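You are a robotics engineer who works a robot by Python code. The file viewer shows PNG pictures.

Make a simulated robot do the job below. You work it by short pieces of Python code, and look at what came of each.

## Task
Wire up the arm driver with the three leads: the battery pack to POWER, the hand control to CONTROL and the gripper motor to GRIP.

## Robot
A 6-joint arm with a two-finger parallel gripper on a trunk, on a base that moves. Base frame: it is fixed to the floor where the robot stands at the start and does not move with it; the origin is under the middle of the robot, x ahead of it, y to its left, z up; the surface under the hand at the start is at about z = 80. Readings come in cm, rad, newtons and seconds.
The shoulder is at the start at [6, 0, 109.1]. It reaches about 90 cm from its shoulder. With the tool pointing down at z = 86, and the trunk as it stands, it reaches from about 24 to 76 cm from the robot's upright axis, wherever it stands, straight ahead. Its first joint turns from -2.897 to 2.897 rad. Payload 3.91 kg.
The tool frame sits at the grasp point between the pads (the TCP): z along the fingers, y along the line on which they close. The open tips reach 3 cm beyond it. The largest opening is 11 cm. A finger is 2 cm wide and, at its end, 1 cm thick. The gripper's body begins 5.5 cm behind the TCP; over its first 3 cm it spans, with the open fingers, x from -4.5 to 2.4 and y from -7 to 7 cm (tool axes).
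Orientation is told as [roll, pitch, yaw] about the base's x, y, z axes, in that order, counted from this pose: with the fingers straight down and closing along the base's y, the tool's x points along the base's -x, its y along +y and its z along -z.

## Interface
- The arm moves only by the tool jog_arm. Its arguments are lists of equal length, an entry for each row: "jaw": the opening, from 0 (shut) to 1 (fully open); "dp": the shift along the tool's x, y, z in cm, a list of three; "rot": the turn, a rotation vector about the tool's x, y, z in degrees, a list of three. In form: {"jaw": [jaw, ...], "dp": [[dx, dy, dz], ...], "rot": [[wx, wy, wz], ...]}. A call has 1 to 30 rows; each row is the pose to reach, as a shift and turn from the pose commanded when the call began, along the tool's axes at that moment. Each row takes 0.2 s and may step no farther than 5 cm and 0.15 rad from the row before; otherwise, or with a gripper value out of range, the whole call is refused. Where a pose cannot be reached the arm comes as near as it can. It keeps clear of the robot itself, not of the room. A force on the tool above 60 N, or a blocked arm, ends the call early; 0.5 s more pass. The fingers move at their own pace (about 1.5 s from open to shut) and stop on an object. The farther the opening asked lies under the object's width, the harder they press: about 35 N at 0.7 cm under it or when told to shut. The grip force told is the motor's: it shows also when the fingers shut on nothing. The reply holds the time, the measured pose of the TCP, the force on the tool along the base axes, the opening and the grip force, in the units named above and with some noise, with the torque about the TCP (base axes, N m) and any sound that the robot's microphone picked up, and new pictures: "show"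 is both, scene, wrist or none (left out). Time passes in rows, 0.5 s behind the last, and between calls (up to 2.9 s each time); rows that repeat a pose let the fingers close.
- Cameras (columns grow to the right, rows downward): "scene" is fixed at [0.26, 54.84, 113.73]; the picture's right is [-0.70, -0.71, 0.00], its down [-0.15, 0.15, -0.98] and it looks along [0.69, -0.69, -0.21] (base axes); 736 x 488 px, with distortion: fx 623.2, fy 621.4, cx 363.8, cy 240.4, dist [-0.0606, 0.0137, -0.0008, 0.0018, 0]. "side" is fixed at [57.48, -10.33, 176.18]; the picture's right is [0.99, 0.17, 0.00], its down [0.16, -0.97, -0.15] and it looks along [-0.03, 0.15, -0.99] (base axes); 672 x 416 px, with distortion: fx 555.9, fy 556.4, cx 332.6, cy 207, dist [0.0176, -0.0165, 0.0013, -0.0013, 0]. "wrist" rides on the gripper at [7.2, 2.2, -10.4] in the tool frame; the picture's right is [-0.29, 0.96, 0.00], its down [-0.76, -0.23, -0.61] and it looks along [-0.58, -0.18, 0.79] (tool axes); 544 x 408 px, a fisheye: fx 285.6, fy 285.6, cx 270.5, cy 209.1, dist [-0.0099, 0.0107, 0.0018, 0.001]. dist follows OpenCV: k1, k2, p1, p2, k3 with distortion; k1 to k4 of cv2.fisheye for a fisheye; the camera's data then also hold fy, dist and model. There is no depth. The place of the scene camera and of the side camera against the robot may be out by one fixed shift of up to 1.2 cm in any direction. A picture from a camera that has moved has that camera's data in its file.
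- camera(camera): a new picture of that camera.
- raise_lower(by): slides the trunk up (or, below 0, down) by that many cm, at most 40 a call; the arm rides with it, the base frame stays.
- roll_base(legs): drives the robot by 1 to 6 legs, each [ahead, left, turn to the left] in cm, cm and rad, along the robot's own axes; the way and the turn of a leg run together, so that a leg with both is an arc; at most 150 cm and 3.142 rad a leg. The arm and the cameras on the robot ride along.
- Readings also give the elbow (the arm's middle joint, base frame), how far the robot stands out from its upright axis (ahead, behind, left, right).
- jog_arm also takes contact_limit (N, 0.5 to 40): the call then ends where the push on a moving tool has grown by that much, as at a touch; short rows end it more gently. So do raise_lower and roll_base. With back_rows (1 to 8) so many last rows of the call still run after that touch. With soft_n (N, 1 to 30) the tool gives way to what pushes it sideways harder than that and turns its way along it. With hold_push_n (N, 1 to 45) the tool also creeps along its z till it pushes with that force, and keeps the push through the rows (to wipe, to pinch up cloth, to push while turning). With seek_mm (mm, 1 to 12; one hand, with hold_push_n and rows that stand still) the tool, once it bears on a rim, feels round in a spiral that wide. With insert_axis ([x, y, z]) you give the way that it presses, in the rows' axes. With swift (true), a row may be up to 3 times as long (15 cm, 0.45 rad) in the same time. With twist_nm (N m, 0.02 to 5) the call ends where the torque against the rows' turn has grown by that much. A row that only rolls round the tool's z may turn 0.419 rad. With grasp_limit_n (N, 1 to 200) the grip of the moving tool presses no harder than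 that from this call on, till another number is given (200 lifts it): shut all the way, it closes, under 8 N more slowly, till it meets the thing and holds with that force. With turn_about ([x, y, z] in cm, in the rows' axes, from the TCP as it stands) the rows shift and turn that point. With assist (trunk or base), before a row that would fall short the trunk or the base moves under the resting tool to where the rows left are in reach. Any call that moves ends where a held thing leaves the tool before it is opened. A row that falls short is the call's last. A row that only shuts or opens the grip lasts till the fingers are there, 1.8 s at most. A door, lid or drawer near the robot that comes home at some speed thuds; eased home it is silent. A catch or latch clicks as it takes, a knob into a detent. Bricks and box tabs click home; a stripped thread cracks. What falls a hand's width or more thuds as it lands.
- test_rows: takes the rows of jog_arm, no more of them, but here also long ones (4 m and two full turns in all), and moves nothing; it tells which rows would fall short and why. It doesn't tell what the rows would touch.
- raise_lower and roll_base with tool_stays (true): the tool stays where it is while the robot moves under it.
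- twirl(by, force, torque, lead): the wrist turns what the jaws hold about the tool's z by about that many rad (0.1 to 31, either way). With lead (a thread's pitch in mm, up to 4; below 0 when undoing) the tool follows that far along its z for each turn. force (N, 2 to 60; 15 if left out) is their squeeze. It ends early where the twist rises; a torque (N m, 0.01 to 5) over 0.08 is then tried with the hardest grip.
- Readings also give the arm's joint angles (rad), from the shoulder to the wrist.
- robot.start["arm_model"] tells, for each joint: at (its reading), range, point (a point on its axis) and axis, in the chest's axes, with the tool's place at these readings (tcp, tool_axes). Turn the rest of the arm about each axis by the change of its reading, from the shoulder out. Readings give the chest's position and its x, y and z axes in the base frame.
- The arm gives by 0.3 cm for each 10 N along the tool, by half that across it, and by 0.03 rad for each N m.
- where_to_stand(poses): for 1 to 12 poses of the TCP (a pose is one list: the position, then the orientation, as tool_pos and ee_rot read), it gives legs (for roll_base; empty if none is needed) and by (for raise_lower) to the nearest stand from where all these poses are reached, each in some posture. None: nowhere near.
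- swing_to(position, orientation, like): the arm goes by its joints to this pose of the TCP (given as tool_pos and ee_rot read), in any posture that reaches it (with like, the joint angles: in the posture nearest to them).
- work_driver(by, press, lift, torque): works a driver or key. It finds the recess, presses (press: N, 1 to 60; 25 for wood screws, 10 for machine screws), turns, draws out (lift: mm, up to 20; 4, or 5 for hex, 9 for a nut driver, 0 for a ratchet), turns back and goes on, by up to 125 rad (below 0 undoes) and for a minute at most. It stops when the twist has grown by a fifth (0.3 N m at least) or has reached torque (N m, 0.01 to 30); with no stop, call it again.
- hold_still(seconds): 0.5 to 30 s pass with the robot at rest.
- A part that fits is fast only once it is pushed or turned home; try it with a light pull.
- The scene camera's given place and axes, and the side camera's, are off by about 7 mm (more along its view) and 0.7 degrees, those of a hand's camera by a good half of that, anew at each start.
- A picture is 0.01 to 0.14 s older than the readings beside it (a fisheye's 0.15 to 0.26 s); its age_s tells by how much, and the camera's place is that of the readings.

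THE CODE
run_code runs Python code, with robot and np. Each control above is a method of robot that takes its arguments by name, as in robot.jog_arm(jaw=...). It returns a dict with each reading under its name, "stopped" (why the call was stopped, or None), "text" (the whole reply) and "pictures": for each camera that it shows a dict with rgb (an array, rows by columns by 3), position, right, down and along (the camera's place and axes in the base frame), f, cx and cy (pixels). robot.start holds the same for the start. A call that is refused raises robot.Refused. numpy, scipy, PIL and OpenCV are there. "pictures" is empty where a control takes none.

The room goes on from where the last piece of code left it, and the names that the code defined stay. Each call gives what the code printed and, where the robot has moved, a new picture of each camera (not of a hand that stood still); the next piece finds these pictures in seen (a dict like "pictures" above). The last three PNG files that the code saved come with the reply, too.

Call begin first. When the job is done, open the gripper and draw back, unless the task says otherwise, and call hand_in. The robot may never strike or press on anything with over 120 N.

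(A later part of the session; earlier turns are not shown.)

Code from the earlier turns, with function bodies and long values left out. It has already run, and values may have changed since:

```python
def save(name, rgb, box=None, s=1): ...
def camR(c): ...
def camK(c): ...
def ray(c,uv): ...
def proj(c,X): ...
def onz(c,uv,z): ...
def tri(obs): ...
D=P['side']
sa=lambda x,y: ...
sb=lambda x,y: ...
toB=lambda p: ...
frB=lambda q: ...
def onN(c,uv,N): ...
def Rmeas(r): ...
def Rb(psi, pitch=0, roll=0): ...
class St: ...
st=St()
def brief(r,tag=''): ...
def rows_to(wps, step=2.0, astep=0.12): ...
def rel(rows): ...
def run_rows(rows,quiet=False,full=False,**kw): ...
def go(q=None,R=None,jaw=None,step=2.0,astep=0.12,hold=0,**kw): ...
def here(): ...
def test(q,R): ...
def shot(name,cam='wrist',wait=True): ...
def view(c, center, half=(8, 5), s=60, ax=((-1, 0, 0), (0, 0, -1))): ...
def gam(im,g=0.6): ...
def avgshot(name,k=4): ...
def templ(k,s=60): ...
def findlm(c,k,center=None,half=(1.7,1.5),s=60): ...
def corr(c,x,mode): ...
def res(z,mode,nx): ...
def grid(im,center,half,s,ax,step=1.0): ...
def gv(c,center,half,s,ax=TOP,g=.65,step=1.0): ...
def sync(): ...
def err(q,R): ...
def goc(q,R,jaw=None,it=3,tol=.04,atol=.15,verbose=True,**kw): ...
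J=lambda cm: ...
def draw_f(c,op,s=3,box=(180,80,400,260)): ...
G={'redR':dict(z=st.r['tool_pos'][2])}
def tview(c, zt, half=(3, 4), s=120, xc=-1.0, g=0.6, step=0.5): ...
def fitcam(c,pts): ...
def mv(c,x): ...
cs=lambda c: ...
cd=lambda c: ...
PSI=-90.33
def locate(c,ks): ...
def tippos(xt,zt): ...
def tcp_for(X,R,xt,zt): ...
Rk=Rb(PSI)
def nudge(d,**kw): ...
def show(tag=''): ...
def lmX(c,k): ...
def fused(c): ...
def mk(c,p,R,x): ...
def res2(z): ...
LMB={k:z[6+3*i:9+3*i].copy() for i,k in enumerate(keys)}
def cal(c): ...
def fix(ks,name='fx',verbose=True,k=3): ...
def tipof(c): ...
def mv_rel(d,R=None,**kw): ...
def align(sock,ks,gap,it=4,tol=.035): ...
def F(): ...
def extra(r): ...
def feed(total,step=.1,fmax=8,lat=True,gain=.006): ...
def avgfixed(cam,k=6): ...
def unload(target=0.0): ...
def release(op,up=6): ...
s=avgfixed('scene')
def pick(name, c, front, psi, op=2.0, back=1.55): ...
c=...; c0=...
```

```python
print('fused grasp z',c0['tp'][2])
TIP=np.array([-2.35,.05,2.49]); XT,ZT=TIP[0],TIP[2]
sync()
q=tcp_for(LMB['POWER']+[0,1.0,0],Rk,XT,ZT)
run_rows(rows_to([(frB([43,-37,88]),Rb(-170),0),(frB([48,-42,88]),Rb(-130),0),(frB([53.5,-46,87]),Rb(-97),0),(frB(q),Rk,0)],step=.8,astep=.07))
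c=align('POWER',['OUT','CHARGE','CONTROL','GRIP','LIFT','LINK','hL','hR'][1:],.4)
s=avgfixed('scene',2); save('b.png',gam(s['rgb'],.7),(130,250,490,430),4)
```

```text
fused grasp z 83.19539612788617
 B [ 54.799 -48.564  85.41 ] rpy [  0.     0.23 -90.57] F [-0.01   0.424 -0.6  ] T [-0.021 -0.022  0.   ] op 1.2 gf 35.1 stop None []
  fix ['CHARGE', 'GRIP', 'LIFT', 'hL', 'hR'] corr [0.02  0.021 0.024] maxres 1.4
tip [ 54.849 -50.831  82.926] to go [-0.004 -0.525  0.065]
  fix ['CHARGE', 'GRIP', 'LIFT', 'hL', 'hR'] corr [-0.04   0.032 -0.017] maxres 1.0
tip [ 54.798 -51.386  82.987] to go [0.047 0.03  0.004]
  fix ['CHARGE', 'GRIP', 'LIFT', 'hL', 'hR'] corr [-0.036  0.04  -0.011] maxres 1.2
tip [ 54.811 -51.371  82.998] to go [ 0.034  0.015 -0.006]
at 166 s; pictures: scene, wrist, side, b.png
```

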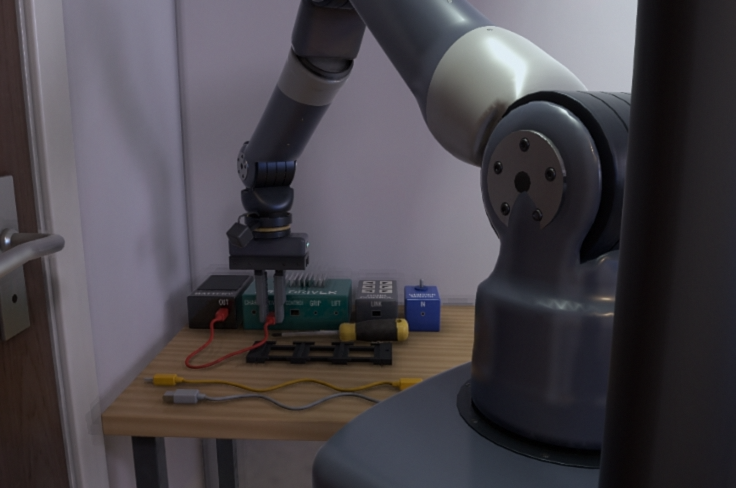

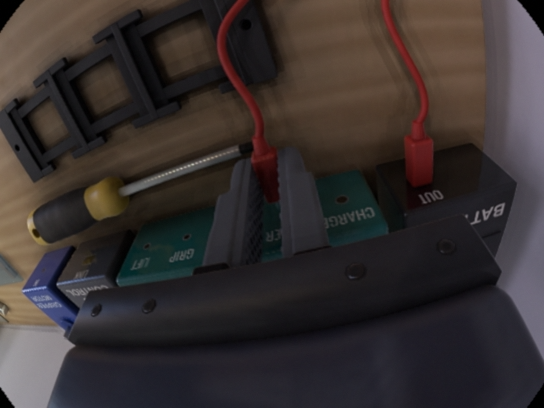

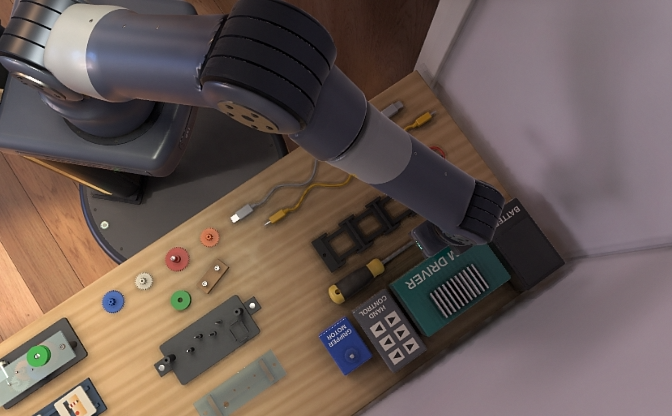

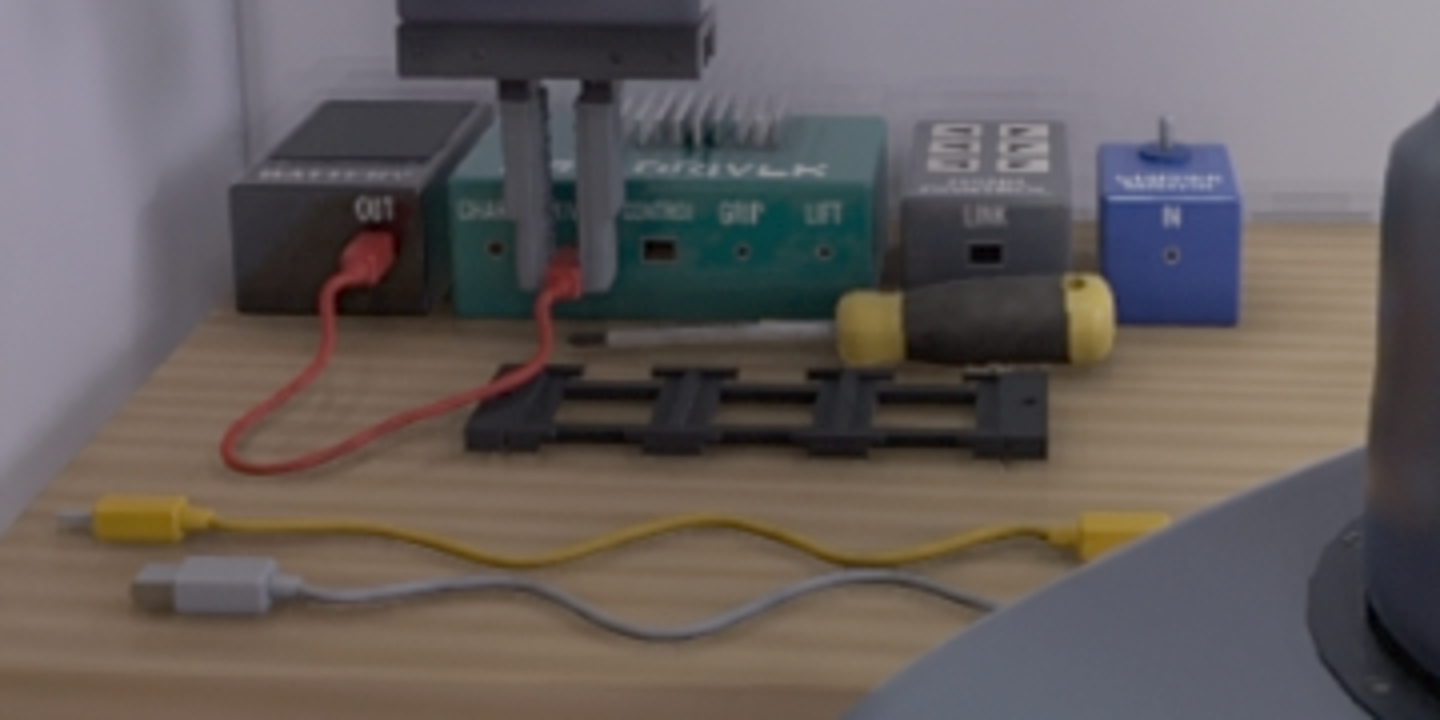

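```python
mv_rel([.04,0,0])
feed(1.0,fmax=7,gain=.012)
t=tippos(XT,ZT); print('depth',LMB['POWER'][1]-t[1])
if LMB['POWER'][1]-t[1]>.2: feed(1.4,fmax=14,gain=.012)
c=fix(['CHARGE','GRIP','LIFT','hL','hR'],'i4'); print(tipof(c)-LMB['POWER'])
save('a.png',tview(c,1.85,g=.45))
```

```text
0.10 tip [ 54.91  -51.502  83.091] rp [0.   0.23] psi -90.57 F [ 0.4  0.2 -0. ] T [0.01 0.02 0.  ] 
0.20 tip [ 54.733 -51.513  83.181] rp [0.   0.23] psi -90.57 F [-0.5 -0.1 -0.1] T [0.02 0.02 0.02] 
0.30 tip [ 54.817 -51.665  83.105] rp [0.06 0.11] psi -90.57 F [-0.4  0.9  1.4] T [-0.02  0.01  0.  ] 
0.40 tip [ 54.815 -51.686  83.105] rp [0.06 0.11] psi -90.45 F [0.6 1.5 1.7] T [-0.04 -0.04  0.01] 
0.50 tip [ 54.915 -51.716  83.046] rp [0.06 0.34] psi -90.45 F [1.4 1.9 0.2] T [ 0.04 -0.01  0.02] 
0.60 tip [ 54.827 -51.881  83.156] rp [0.06 0.34] psi -90.45 F [ 0.7  2.8 -0.2] T [ 0.06 -0.06  0.02] 
0.70 tip [ 54.837 -51.92   83.154] rp [-0.06  0.4 ] psi -90.45 F [-0.8  3.7  0.2] T [ 0.07  0.02 -0.01] 
0.80 tip [ 54.888 -51.969  83.134] rp [-0.06  0.4 ] psi -90.45 F [0.2 4.9 0.6] T [0.11 0.   0.03] 
0.90 tip [ 54.889 -52.016  83.141] rp [0.06 0.46] psi -90.40 F [1.6 5.2 0.5] T [0.13 0.   0.04] 
1.00 tip [ 54.889 -52.03   83.141] rp [0.06 0.46] psi -90.40 F [1.3 6.4 0.9] T [ 0.12 -0.03  0.03] 
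depth 0.2740763835184623
0.10 tip [ 54.872 -51.996  82.94 ] rp [-0.11  0.74] psi -90.45 F [-0.8  8.2  1.6] T [0.18 0.07 0.01] 
0.20 tip [ 54.878 -52.041  82.945] rp [-0.23  0.86] psi -90.40 F [-1.7  9.4  2.1] T [ 0.23 -0.   -0.01] 
0.30 tip [ 54.815 -52.264  83.077] rp [0.  0.8] psi -90.40 F [ 0.7 10.6  1.6] T [ 0.23 -0.   -0.01] 
0.40 tip [ 55.019 -52.444  82.974] rp [-0.06  0.63] psi -90.45 F [1.1 7.9 0.8] T [ 0.15 -0.03  0.06] 
0.50 tip [ 54.967 -52.522  83.117] rp [0.06 0.8 ] psi -90.51 F [ 0.8  7.7 -0.4] T [ 0.21 -0.04  0.04] 
    ['heard: snap']
0.60 tip [ 54.969 -52.593  83.107] rp [0.06 0.8 ] psi -90.51 F [ 0.8  8.3 -0.6] T [ 0.21 -0.04  0.  ] 
0.70 tip [ 54.874 -52.576  83.04 ] rp [-0.06  0.74] psi -90.45 F [0.4 9.5 1.5] T [ 0.19 -0.    0.02] 
0.80 tip [ 54.874 -52.585  83.035] rp [-0.06  0.86] psi -90.45 F [ 0.3 12.6  2.2] T [ 0.23 -0.04  0.02] 
0.90 tip [ 54.876 -52.578  83.038] rp [-0.06  1.03] psi -90.40 F [ 0.2 15.  -0.1] T [ 0.28 -0.    0.01] 
  fix ['CHARGE', 'GRIP', 'LIFT', 'hR'] corr [-0.019 -0.02  -0.035] maxres 1.0
[ 0.073 -0.823  0.061]
at 180 s; pictures: scene, wrist, side, a.png
```

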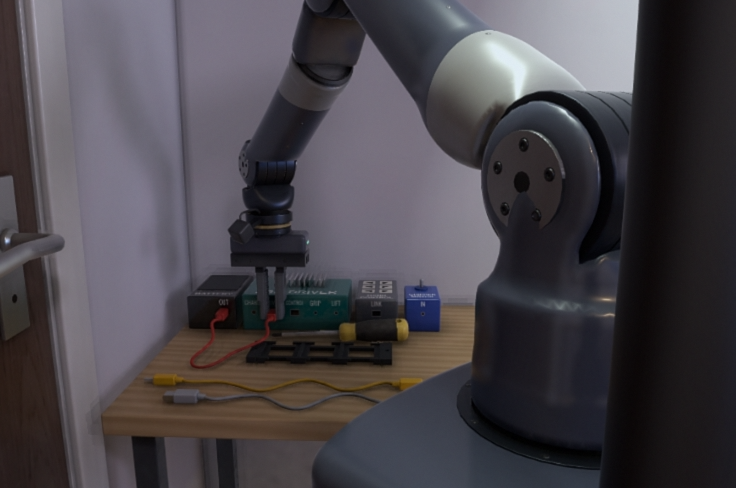

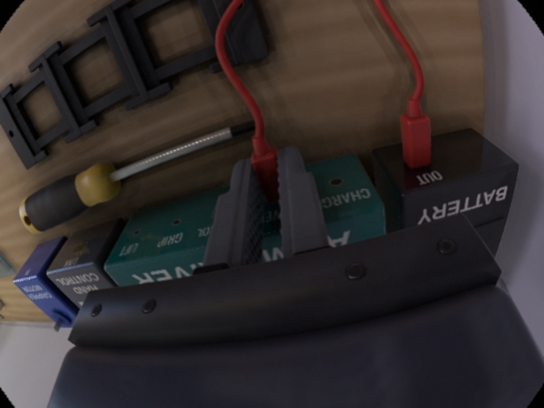

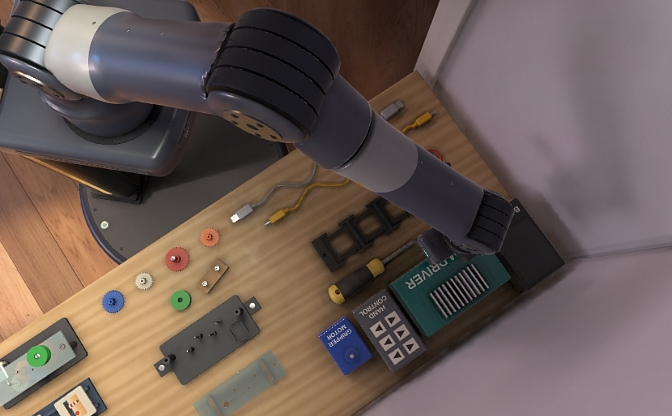

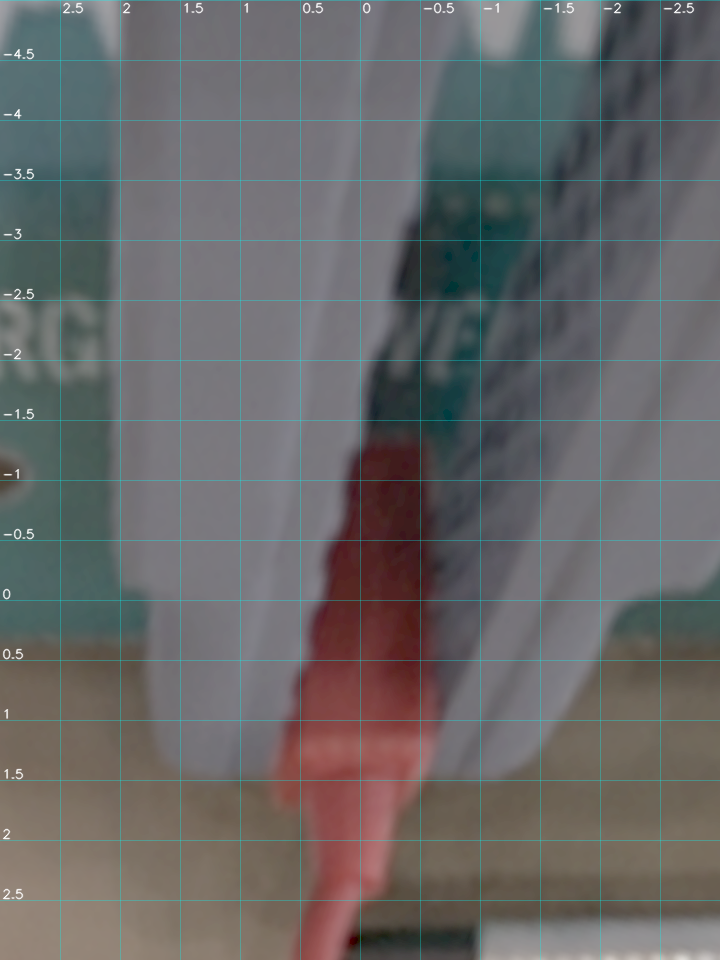

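```python
def unload(target=0.0,n=6):
    for i in range(n):
        f=F(); e=f-np.array([0,target,0])
        if abs(e[1])<1.2 and max(abs(e[0]),abs(e[2]))<2: break
        d=np.clip(e*np.array([.012,.04,.012]),-.3,.3); d[abs(e)<1.0]=0
        if np.linalg.norm(d)<.05: d*=.05/np.linalg.norm(d)
        mv_rel(d,hold=2); show('unl')
unload(-2.0); unload(0)
release(2.2)
sync(); go([57,-57,93],Rb(PSI),J(5),hold=1)
c=cal(avgshot('o2'))
save('a.png',gv(c,[58.5,-50,83.64],(7,3.5),100,g=.5,step=.5))
```

```text
unl tip [ 54.879 -52.571  83.035] rp [0.   0.86] psi -90.40 F [ 1.5  8.3 -0.6] T [ 0.21 -0.05  0.06] 
unl tip [ 54.878 -52.575  83.041] rp [0.11 0.46] psi -90.51 F [ 0.7  3.2 -0.5] T [ 0.06 -0.02  0.  ] 
unl tip [ 54.871 -52.579  83.048] rp [0.17 0.06] psi -90.40 F [ 1.7 -3.4 -4.5] T [-0.03 -0.04  0.07] 
unl tip [ 54.871 -52.581  83.05 ] rp [0.17 0.  ] psi -90.40 F [ 1.9 -3.3 -4.9] T [-0.02  0.01  0.03] 
unl tip [ 54.878 -52.576  83.045] rp [0.06 0.11] psi -90.45 F [-1.  -1.1 -1. ] T [-0.01 -0.01  0.  ] 
 B [ 54.938 -50.3    85.53 ] rpy [  0.06   0.11 -90.45] F [ 0.638 -0.056 -0.4  ] T [-0.007 -0.007  0.01 ] op 2.19 gf 0.0 stop None []
 B [ 55.068 -49.484  91.54 ] rpy [  0.06   0.11 -90.45] F [-0.402 -0.999 -0.2  ] T [0.014 0.    0.   ] op 2.19 gf 0.0 stop None []
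 B [ 56.728 -57.17   93.19 ] rpy [ -0.06   0.23 -90.45] F [-1.338 -0.243  0.1  ] T [-0.021  0.007 -0.02 ] op 4.96 gf 0.0 stop None []
at 189 s; pictures: scene, wrist, side, a.png
```

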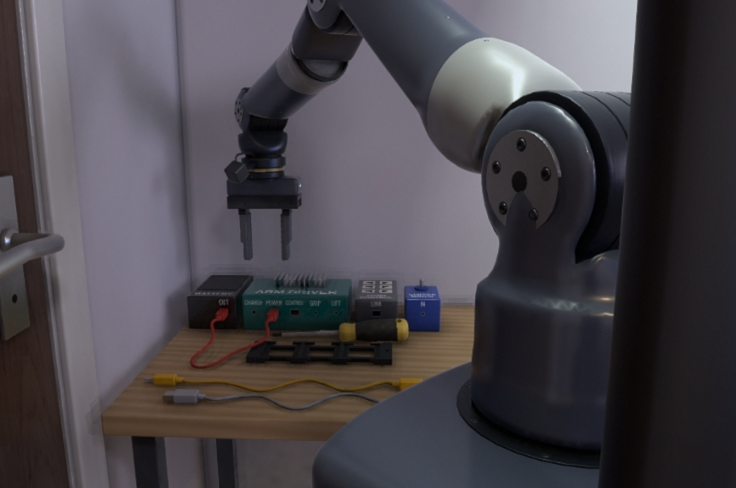

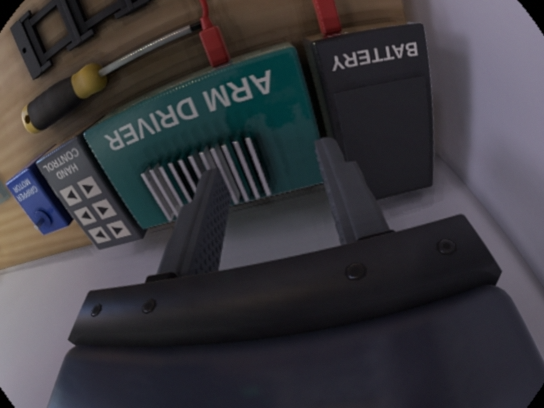

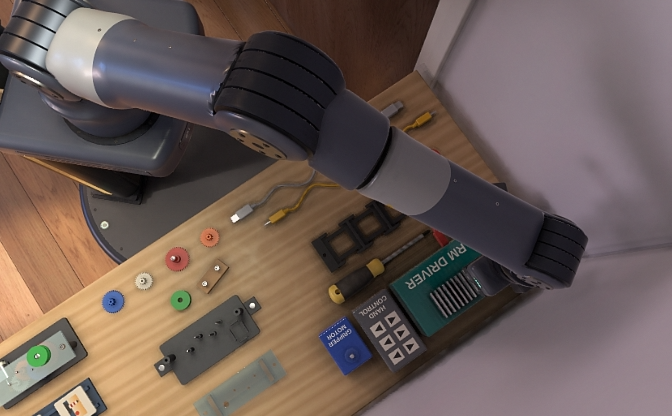

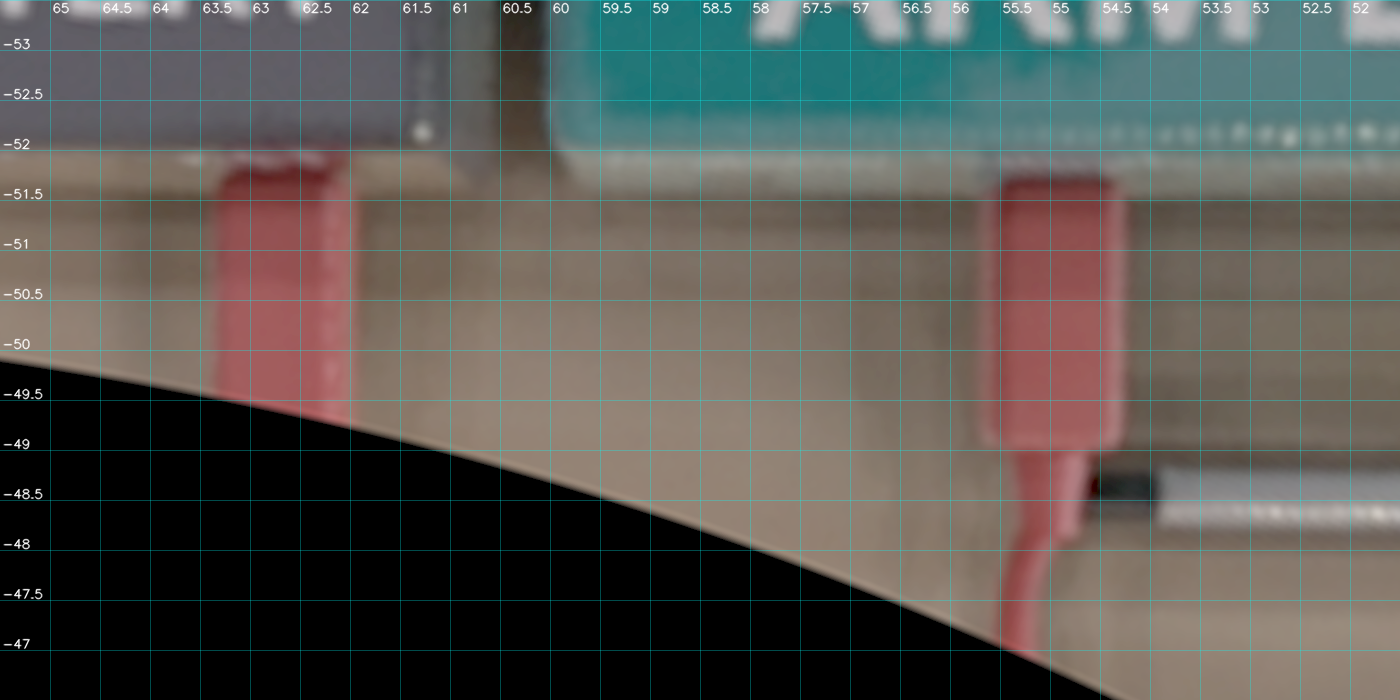

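```python
sync()
run_rows(rows_to([(frB([53,-47,94]),Rb(-100),J(5)),(frB([49.4,-41.65,91]),Rb(-180.4),J(7.0)),(frB([49.4,-41.65,86]),Rb(-180.4),J(7.0))]))
c=cal(avgshot('f1',2))
save('a.png',gv(c,[48,-42.5,81.0],(13,9),55))
```

```text
B [ 49.553 -41.49   85.81 ] rpy [   0.      0.11 -180.24] F [0.273 0.431 0.1  ] T [0.007 0.021 0.   ] op 6.98 gf 0.1 stop None []
at 195 s; pictures: scene, wrist, side, a.png
```

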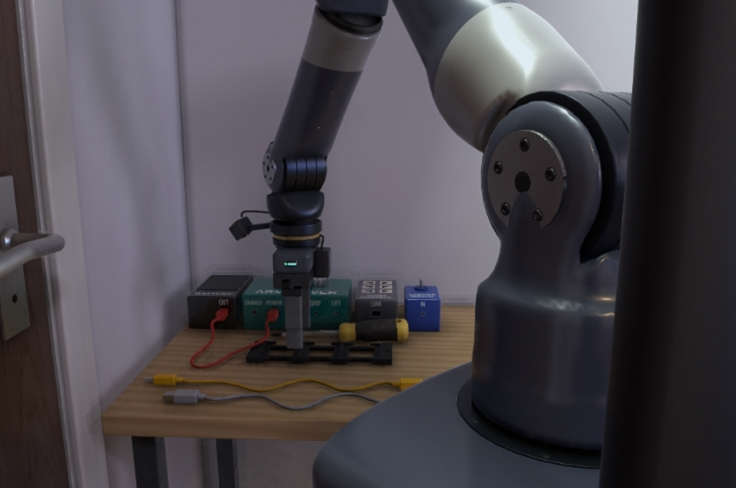

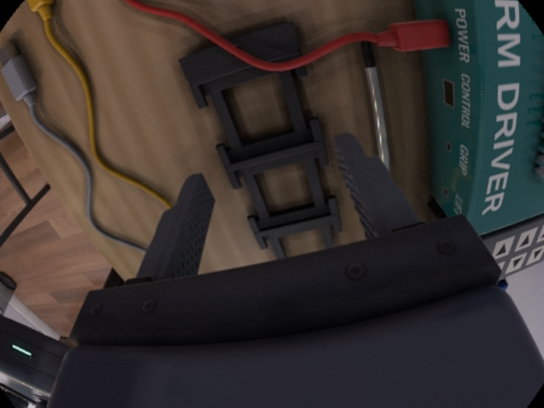

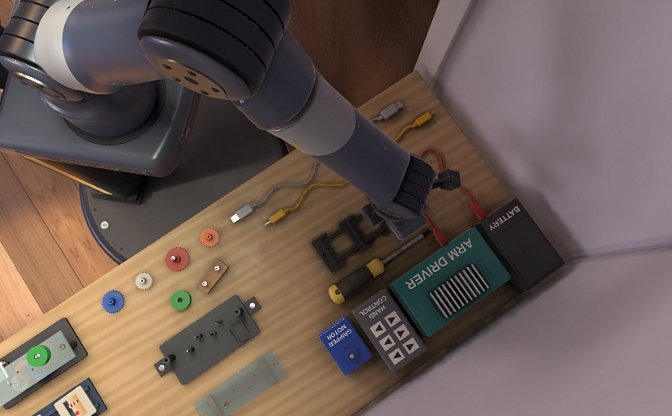

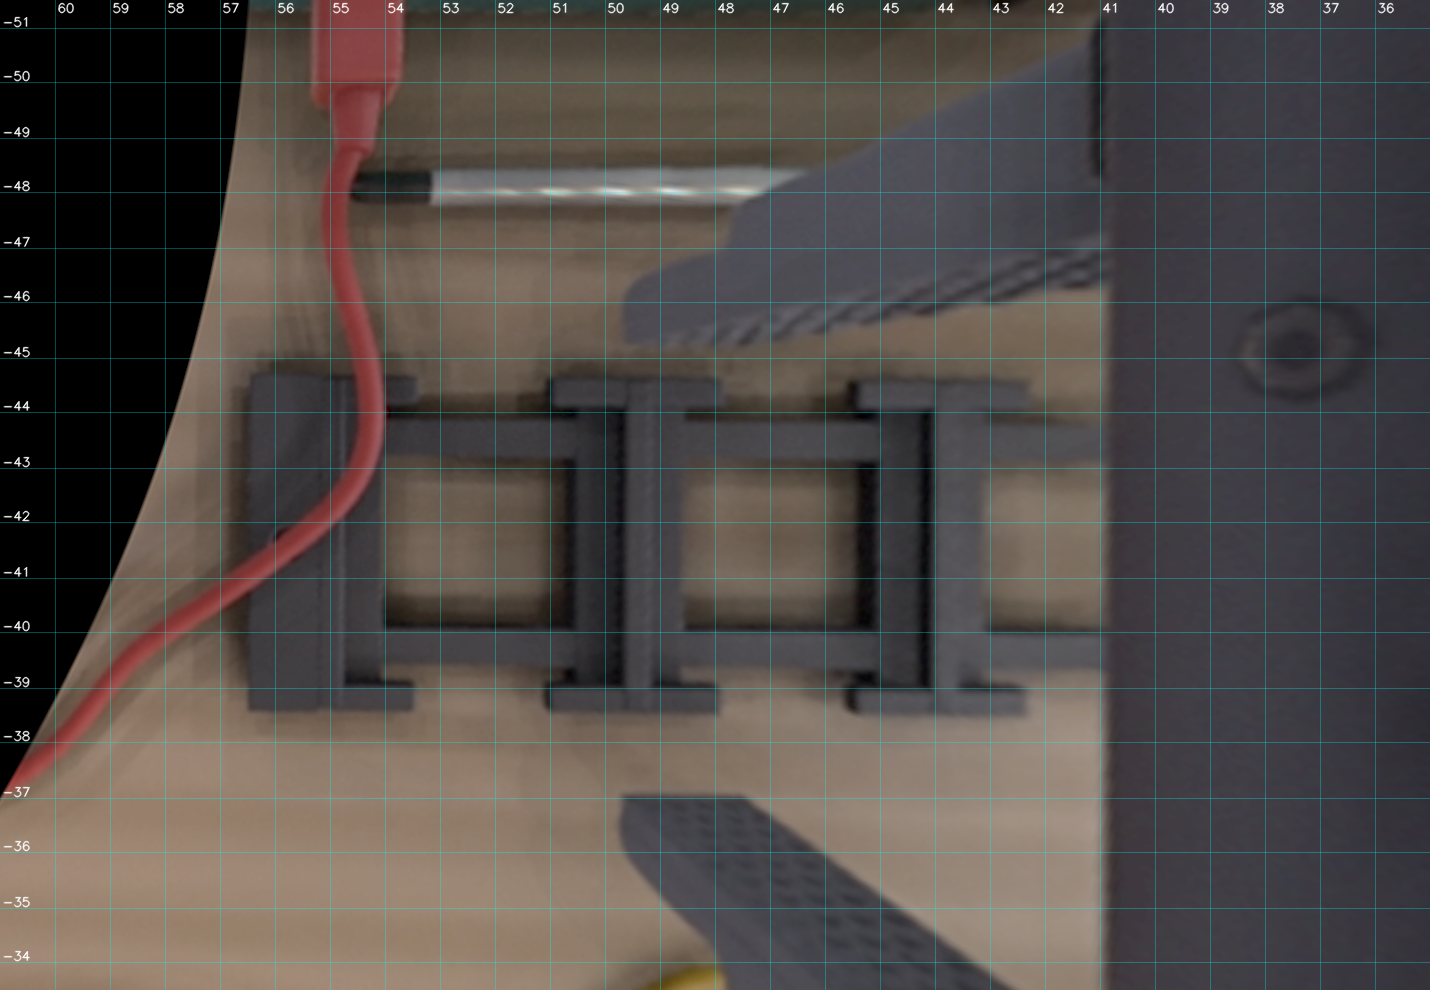

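```python
st.p=c['tp'].copy(); st.R=c['tR'].copy()
go([49.4,-41.6,83.3],Rb(-180.4),step=.5,contact_limit=3)
if not st.r['stopped']:
    go(None,None,J(5.0),hold=1,grasp_limit_n=10)
    print(st.r['text'])
    r=go(here()+[0,0.6,0],step=.15,contact_limit=4)
    if not r['stopped']:
        r=go(here()+[0,2.2,0],step=.3,contact_limit=4)
```

```text
B [ 49.21  -41.646  83.25 ] rpy [   0.06    0.11 -180.69] F [-0.415 -0.434  0.   ] T [-0.043  0.013  0.01 ] op 6.98 gf 0.0 stop None []
 B [ 49.245 -41.624  83.25 ] rpy [  -0.06    0.06 -180.69] F [ 0.443 -0.839  0.   ] T [-0.035 -0.008  0.01 ] op 6.18 gf 9.8 stop None []
time: 197.4
tool_pos: [64.36, 3.93, 83.25]
ee_rot: [-0.001, 0.001, -2.391]
ft_force: [0.9, -0.3, 0.0]
mean force: [-0.07, -0.16, -0.08]
torque: [-0.02, -0.03, 0.01]
opening: 6.18
finger_force: 9.8
joint angles: [0.232, 0.963, 0.0, 1.527, 0.0, 0.651, 2.157]
elbow: [46.84, 8.15, 132.15]
joints allow a turn about the tool's z of: [0.873, -5.061]
trunk travel left (down, up): [-53.1, 5.9]
robot x, y, heading: [12.96, 14.66, 0.002]
stands out: [60.3, 29.6, 29.6, 29.6]
chest position: [13.59, 14.6, 109.12]
chest axes: [[1.0, -0.0002, -0.001], [0.0002, 1.0, -0.0001], [0.001, 0.0001, 1.0]]
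 B [ 49.227 -41.108  83.16 ] rpy [   0.06    0.06 -180.69] F [0.066 0.214 0.3  ] T [0.007 0.007 0.01 ] op 6.18 gf 9.7 stop None []
 B [ 49.303 -38.857  83.38 ] rpy [   0.06    0.06 -180.69] F [ 0.352  0.079 -0.5  ] T [ 0.015 -0.028 -0.01 ] op 6.18 gf 9.4 stop None []
at 201 s; pictures: scene, wrist, side
```

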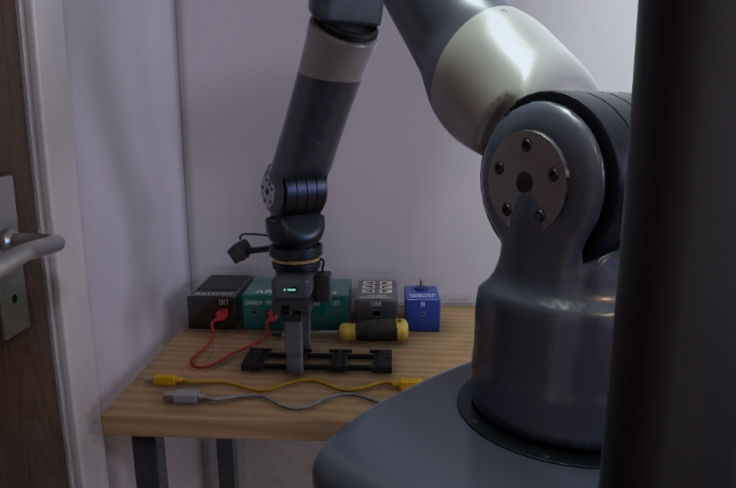

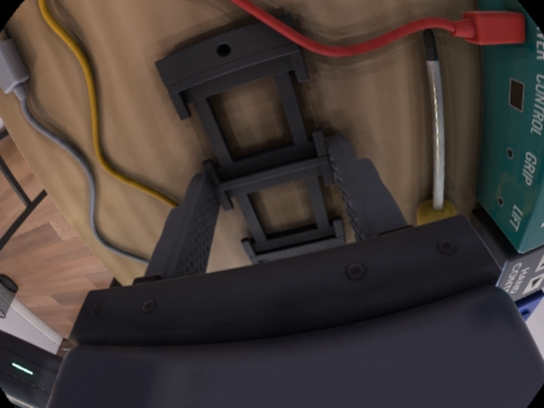

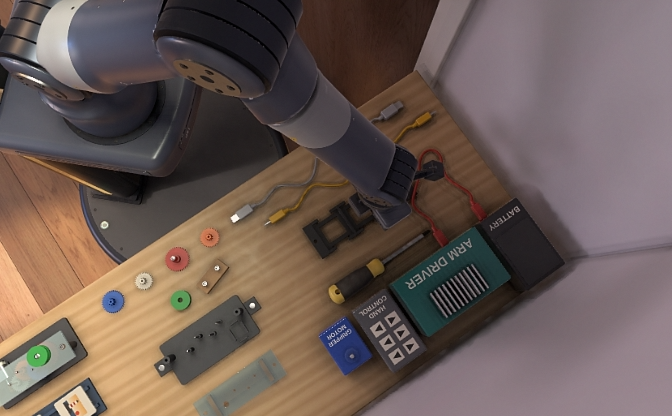

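```python
go(None,None,J(6.9),hold=1)
go(here()+[0,0,6],step=1)
go([40.5,-47.0,89.5],Rb(-180.4),J(3.9),hold=1)
c=cal(avgshot('sd1',2))
save('a.png',gv(c,[43,-46,81.6],(13,8),55))
```

```text
B [ 49.184 -38.909  83.18 ] rpy [   0.     -0.11 -180.75] F [-0.782  0.194  0.4  ] T [-0.006 -0.064  0.   ] op 6.89 gf 0.0 stop None []
 B [ 49.359 -38.856  89.27 ] rpy [  -0.11   -0.11 -180.75] F [-0.214  0.066  0.9  ] T [ 0.008 -0.021  0.   ] op 6.89 gf 0.0 stop None []
 B [ 40.43  -47.115  89.56 ] rpy [  -0.06    0.23 -180.52] F [0.628 0.368 0.4  ] T [ 0.042  0.001 -0.01 ] op 3.85 gf 0.0 stop None []
at 206 s; pictures: scene, wrist, side, a.png
```

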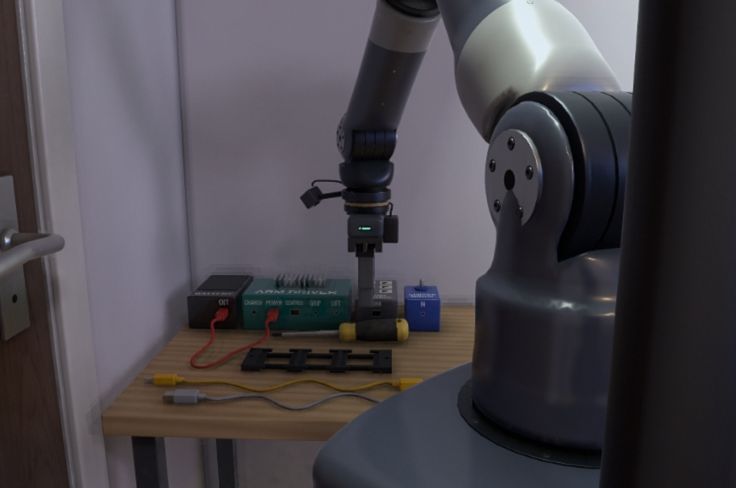

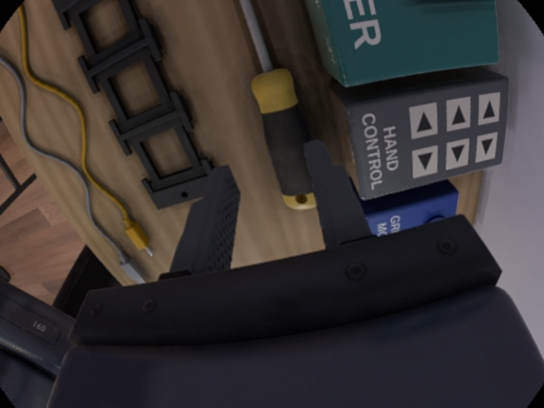

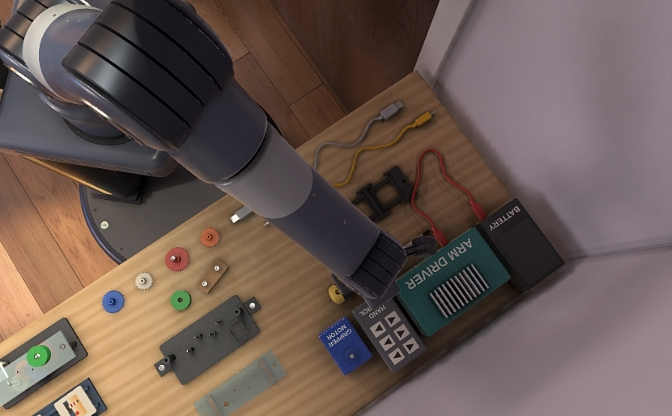

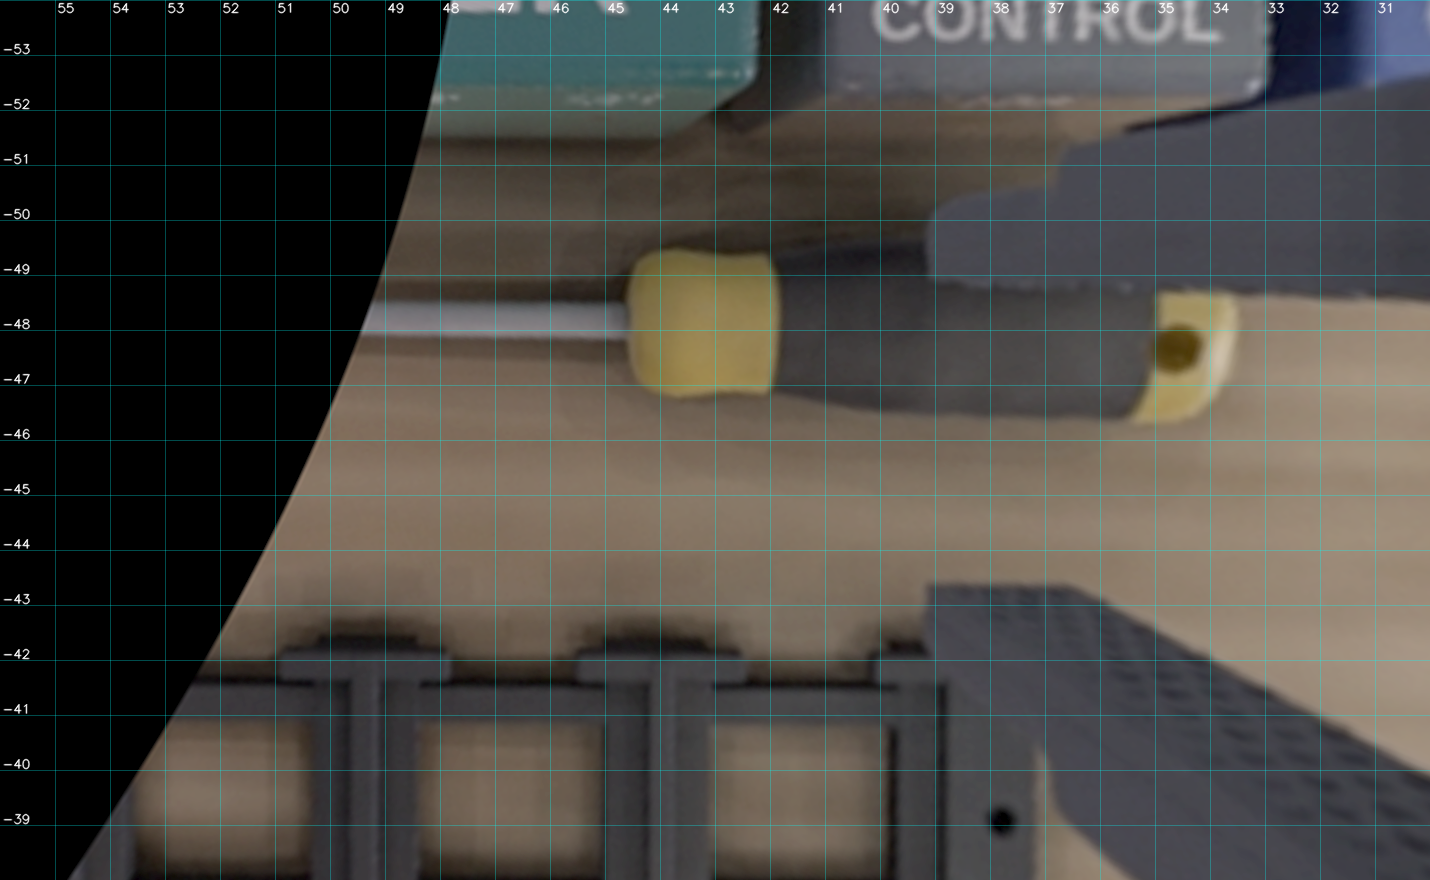

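```python
st.p=c['tp'].copy(); st.R=c['tR'].copy()
Rs=Rb(-180.4)
go([39.0,-48.0,88.8],Rs,J(3.8),hold=1)
c=cal(shot('sd2')); print(toB(c['tp']))
r=go([39.0,-48.0,84.2],Rs,step=.4,contact_limit=3)
if not r['stopped']:
    go(None,None,J(2.0),hold=1,grasp_limit_n=15)
    print(F())
    r=go(here()+[0,0,.2],step=.1,contact_limit=5)
    if not r['stopped']: r=go(here()+[-1.6,4.05,0],step=.25,contact_limit=4)
    c=cal(shot('sd3'))
    save('a.png',gv(c,[43,-46,81.6],(13,8),55))
```

```text
B [ 38.893 -47.984  88.82 ] rpy [   0.      0.23 -180.52] F [-0.283 -0.006  0.   ] T [ 0.008 -0.021  0.01 ] op 3.85 gf 0.0 stop None []
[ 38.982 -47.995  88.757]
 B [ 38.939 -48.124  84.32 ] rpy [   0.      0.11 -180.52] F [ 0.937 -0.757  0.   ] T [0.007 0.007 0.01 ] op 3.85 gf 0.1 stop None []
 B [ 38.896 -48.111  84.34 ] rpy [  -0.17    0.   -180.64] F [-1.37   1.171  2.   ] T [ 0.027  0.057 -0.01 ] op 3.27 gf 13.5 stop None []
[-0.481  0.626  0.88 ]
 B [ 38.982 -48.123  84.37 ] rpy [  -0.06    0.   -180.64] F [ 0.72  -0.549 -0.7  ] T [-0.002  0.085  0.   ] op 3.27 gf 12.6 stop None []
 B [ 37.331 -43.945  84.58 ] rpy [  -0.06    0.   -180.64] F [ 0.214 -0.066 -0.4  ] T [ 0.028  0.029 -0.01 ] op 3.27 gf 13.0 stop None []
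at 216 s; pictures: scene, wrist, side, a.png
```

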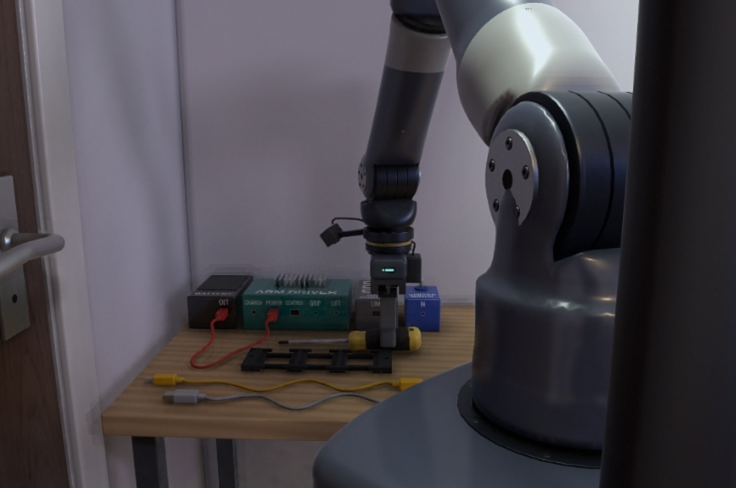

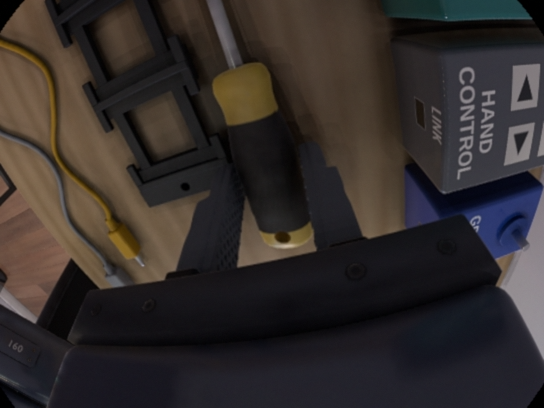

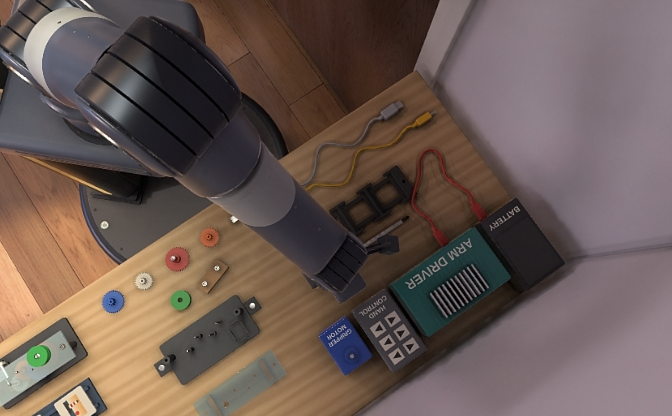

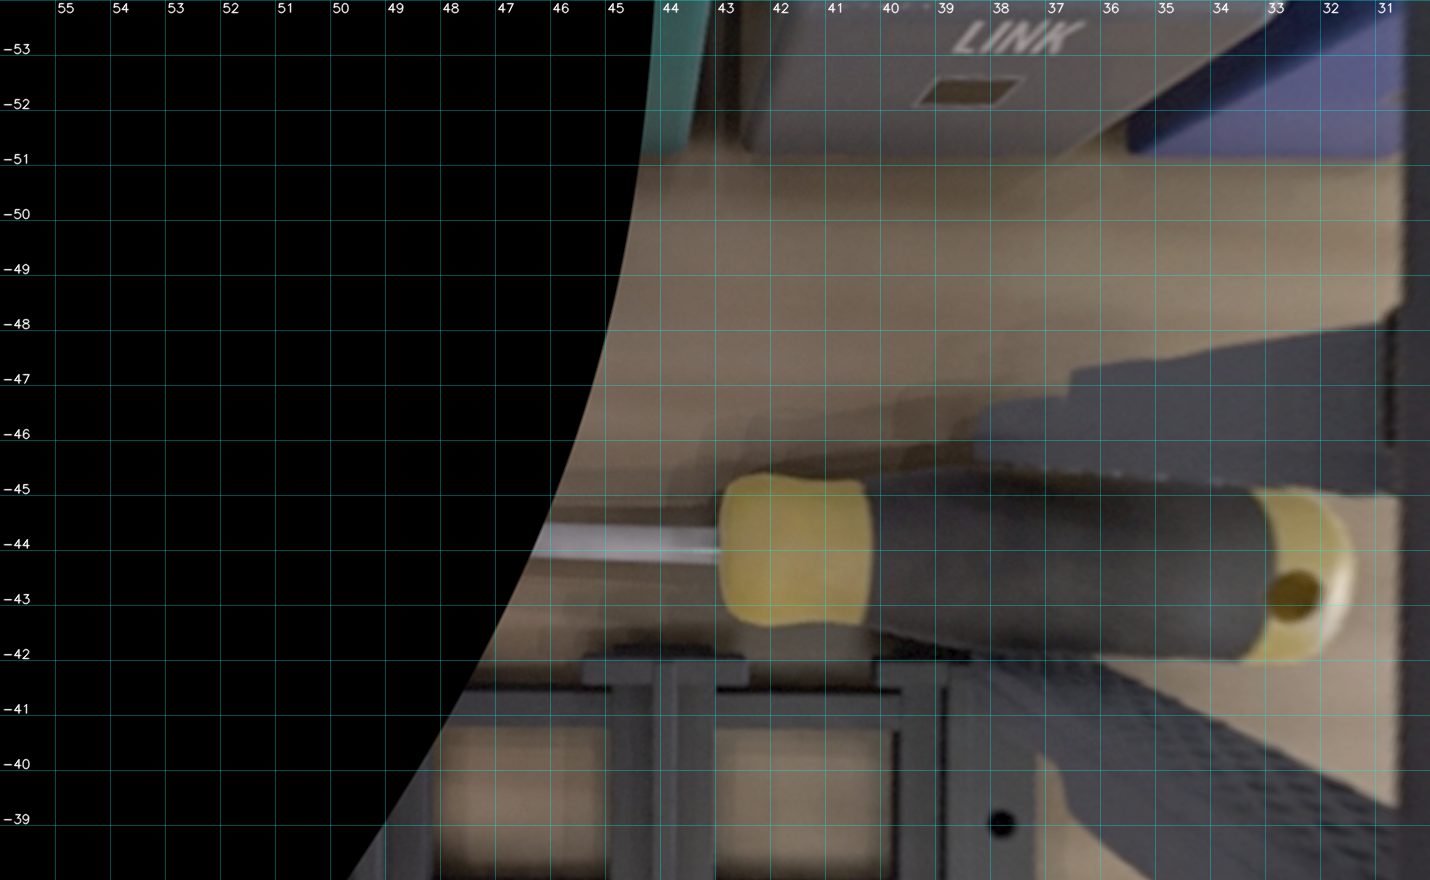

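```python
go(here()+[0.05,-.3,0],step=.15,contact_limit=4)
r=go(here()+[0,0,-.45],step=.05,contact_limit=1.5)
sync(); go(None,None,J(3.9),hold=3)
go(here()+[0,0,1.5],step=.3); go(here()+[0,0,5],step=1)
go([44,-30,92],Rb(-120),J(2.6),grasp_limit_n=200)
c=cal(shot('sd4'))
d=avgfixed('side',2)
save('a.png',np.vstack([gv(cd(d),[45,-43,81.6],(15,9),40),gv(cd(D),[45,-43,81.6],(15,9),40)]))
```

```text
B [ 37.326 -44.342  84.44 ] rpy [  -0.06    0.   -180.64] F [ 0.125  0.71  -0.9  ] T [0.006 0.064 0.01 ] op 3.27 gf 12.8 stop None []
!! off by [-0.098  0.008  0.36 ]
 B [ 37.352 -44.242  84.31 ] rpy [  -0.06    0.   -180.64] F [ 0.063  0.355 -0.7  ] T [-0.002  0.071  0.01 ] op 3.27 gf 13.0 stop stopped in row 6: the force on the tool changed by as much as was asked; the commanded pose now lies on the row's line, as far along as the tool got []
 B [ 37.324 -44.257  84.29 ] rpy [  -0.17    0.   -180.64] F [-0.302  0.842 -0.4  ] T [ 0.007 -0.007  0.01 ] op 3.92 gf 0.0 stop None []
 B [ 37.31  -44.285  85.9  ] rpy [  -0.06    0.   -180.64] F [0.415 0.434 0.5  ] T [-0.007 -0.007 -0.01 ] op 3.92 gf 0.0 stop None []
 B [ 37.432 -44.36   90.69 ] rpy [  -0.17    0.   -180.64] F [ 0.217 -0.207 -0.5  ] T [0.007 0.021 0.02 ] op 3.92 gf 0.0 stop None []
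 B [ 44.081 -30.035  91.97 ] rpy [   0.06   -0.4  -119.73] F [ 0.411  0.575 -0.1  ] T [-0.015  0.042 -0.01 ] op 2.57 gf 0.0 stop None []
at 226 s; pictures: scene, wrist, side, a.png
```

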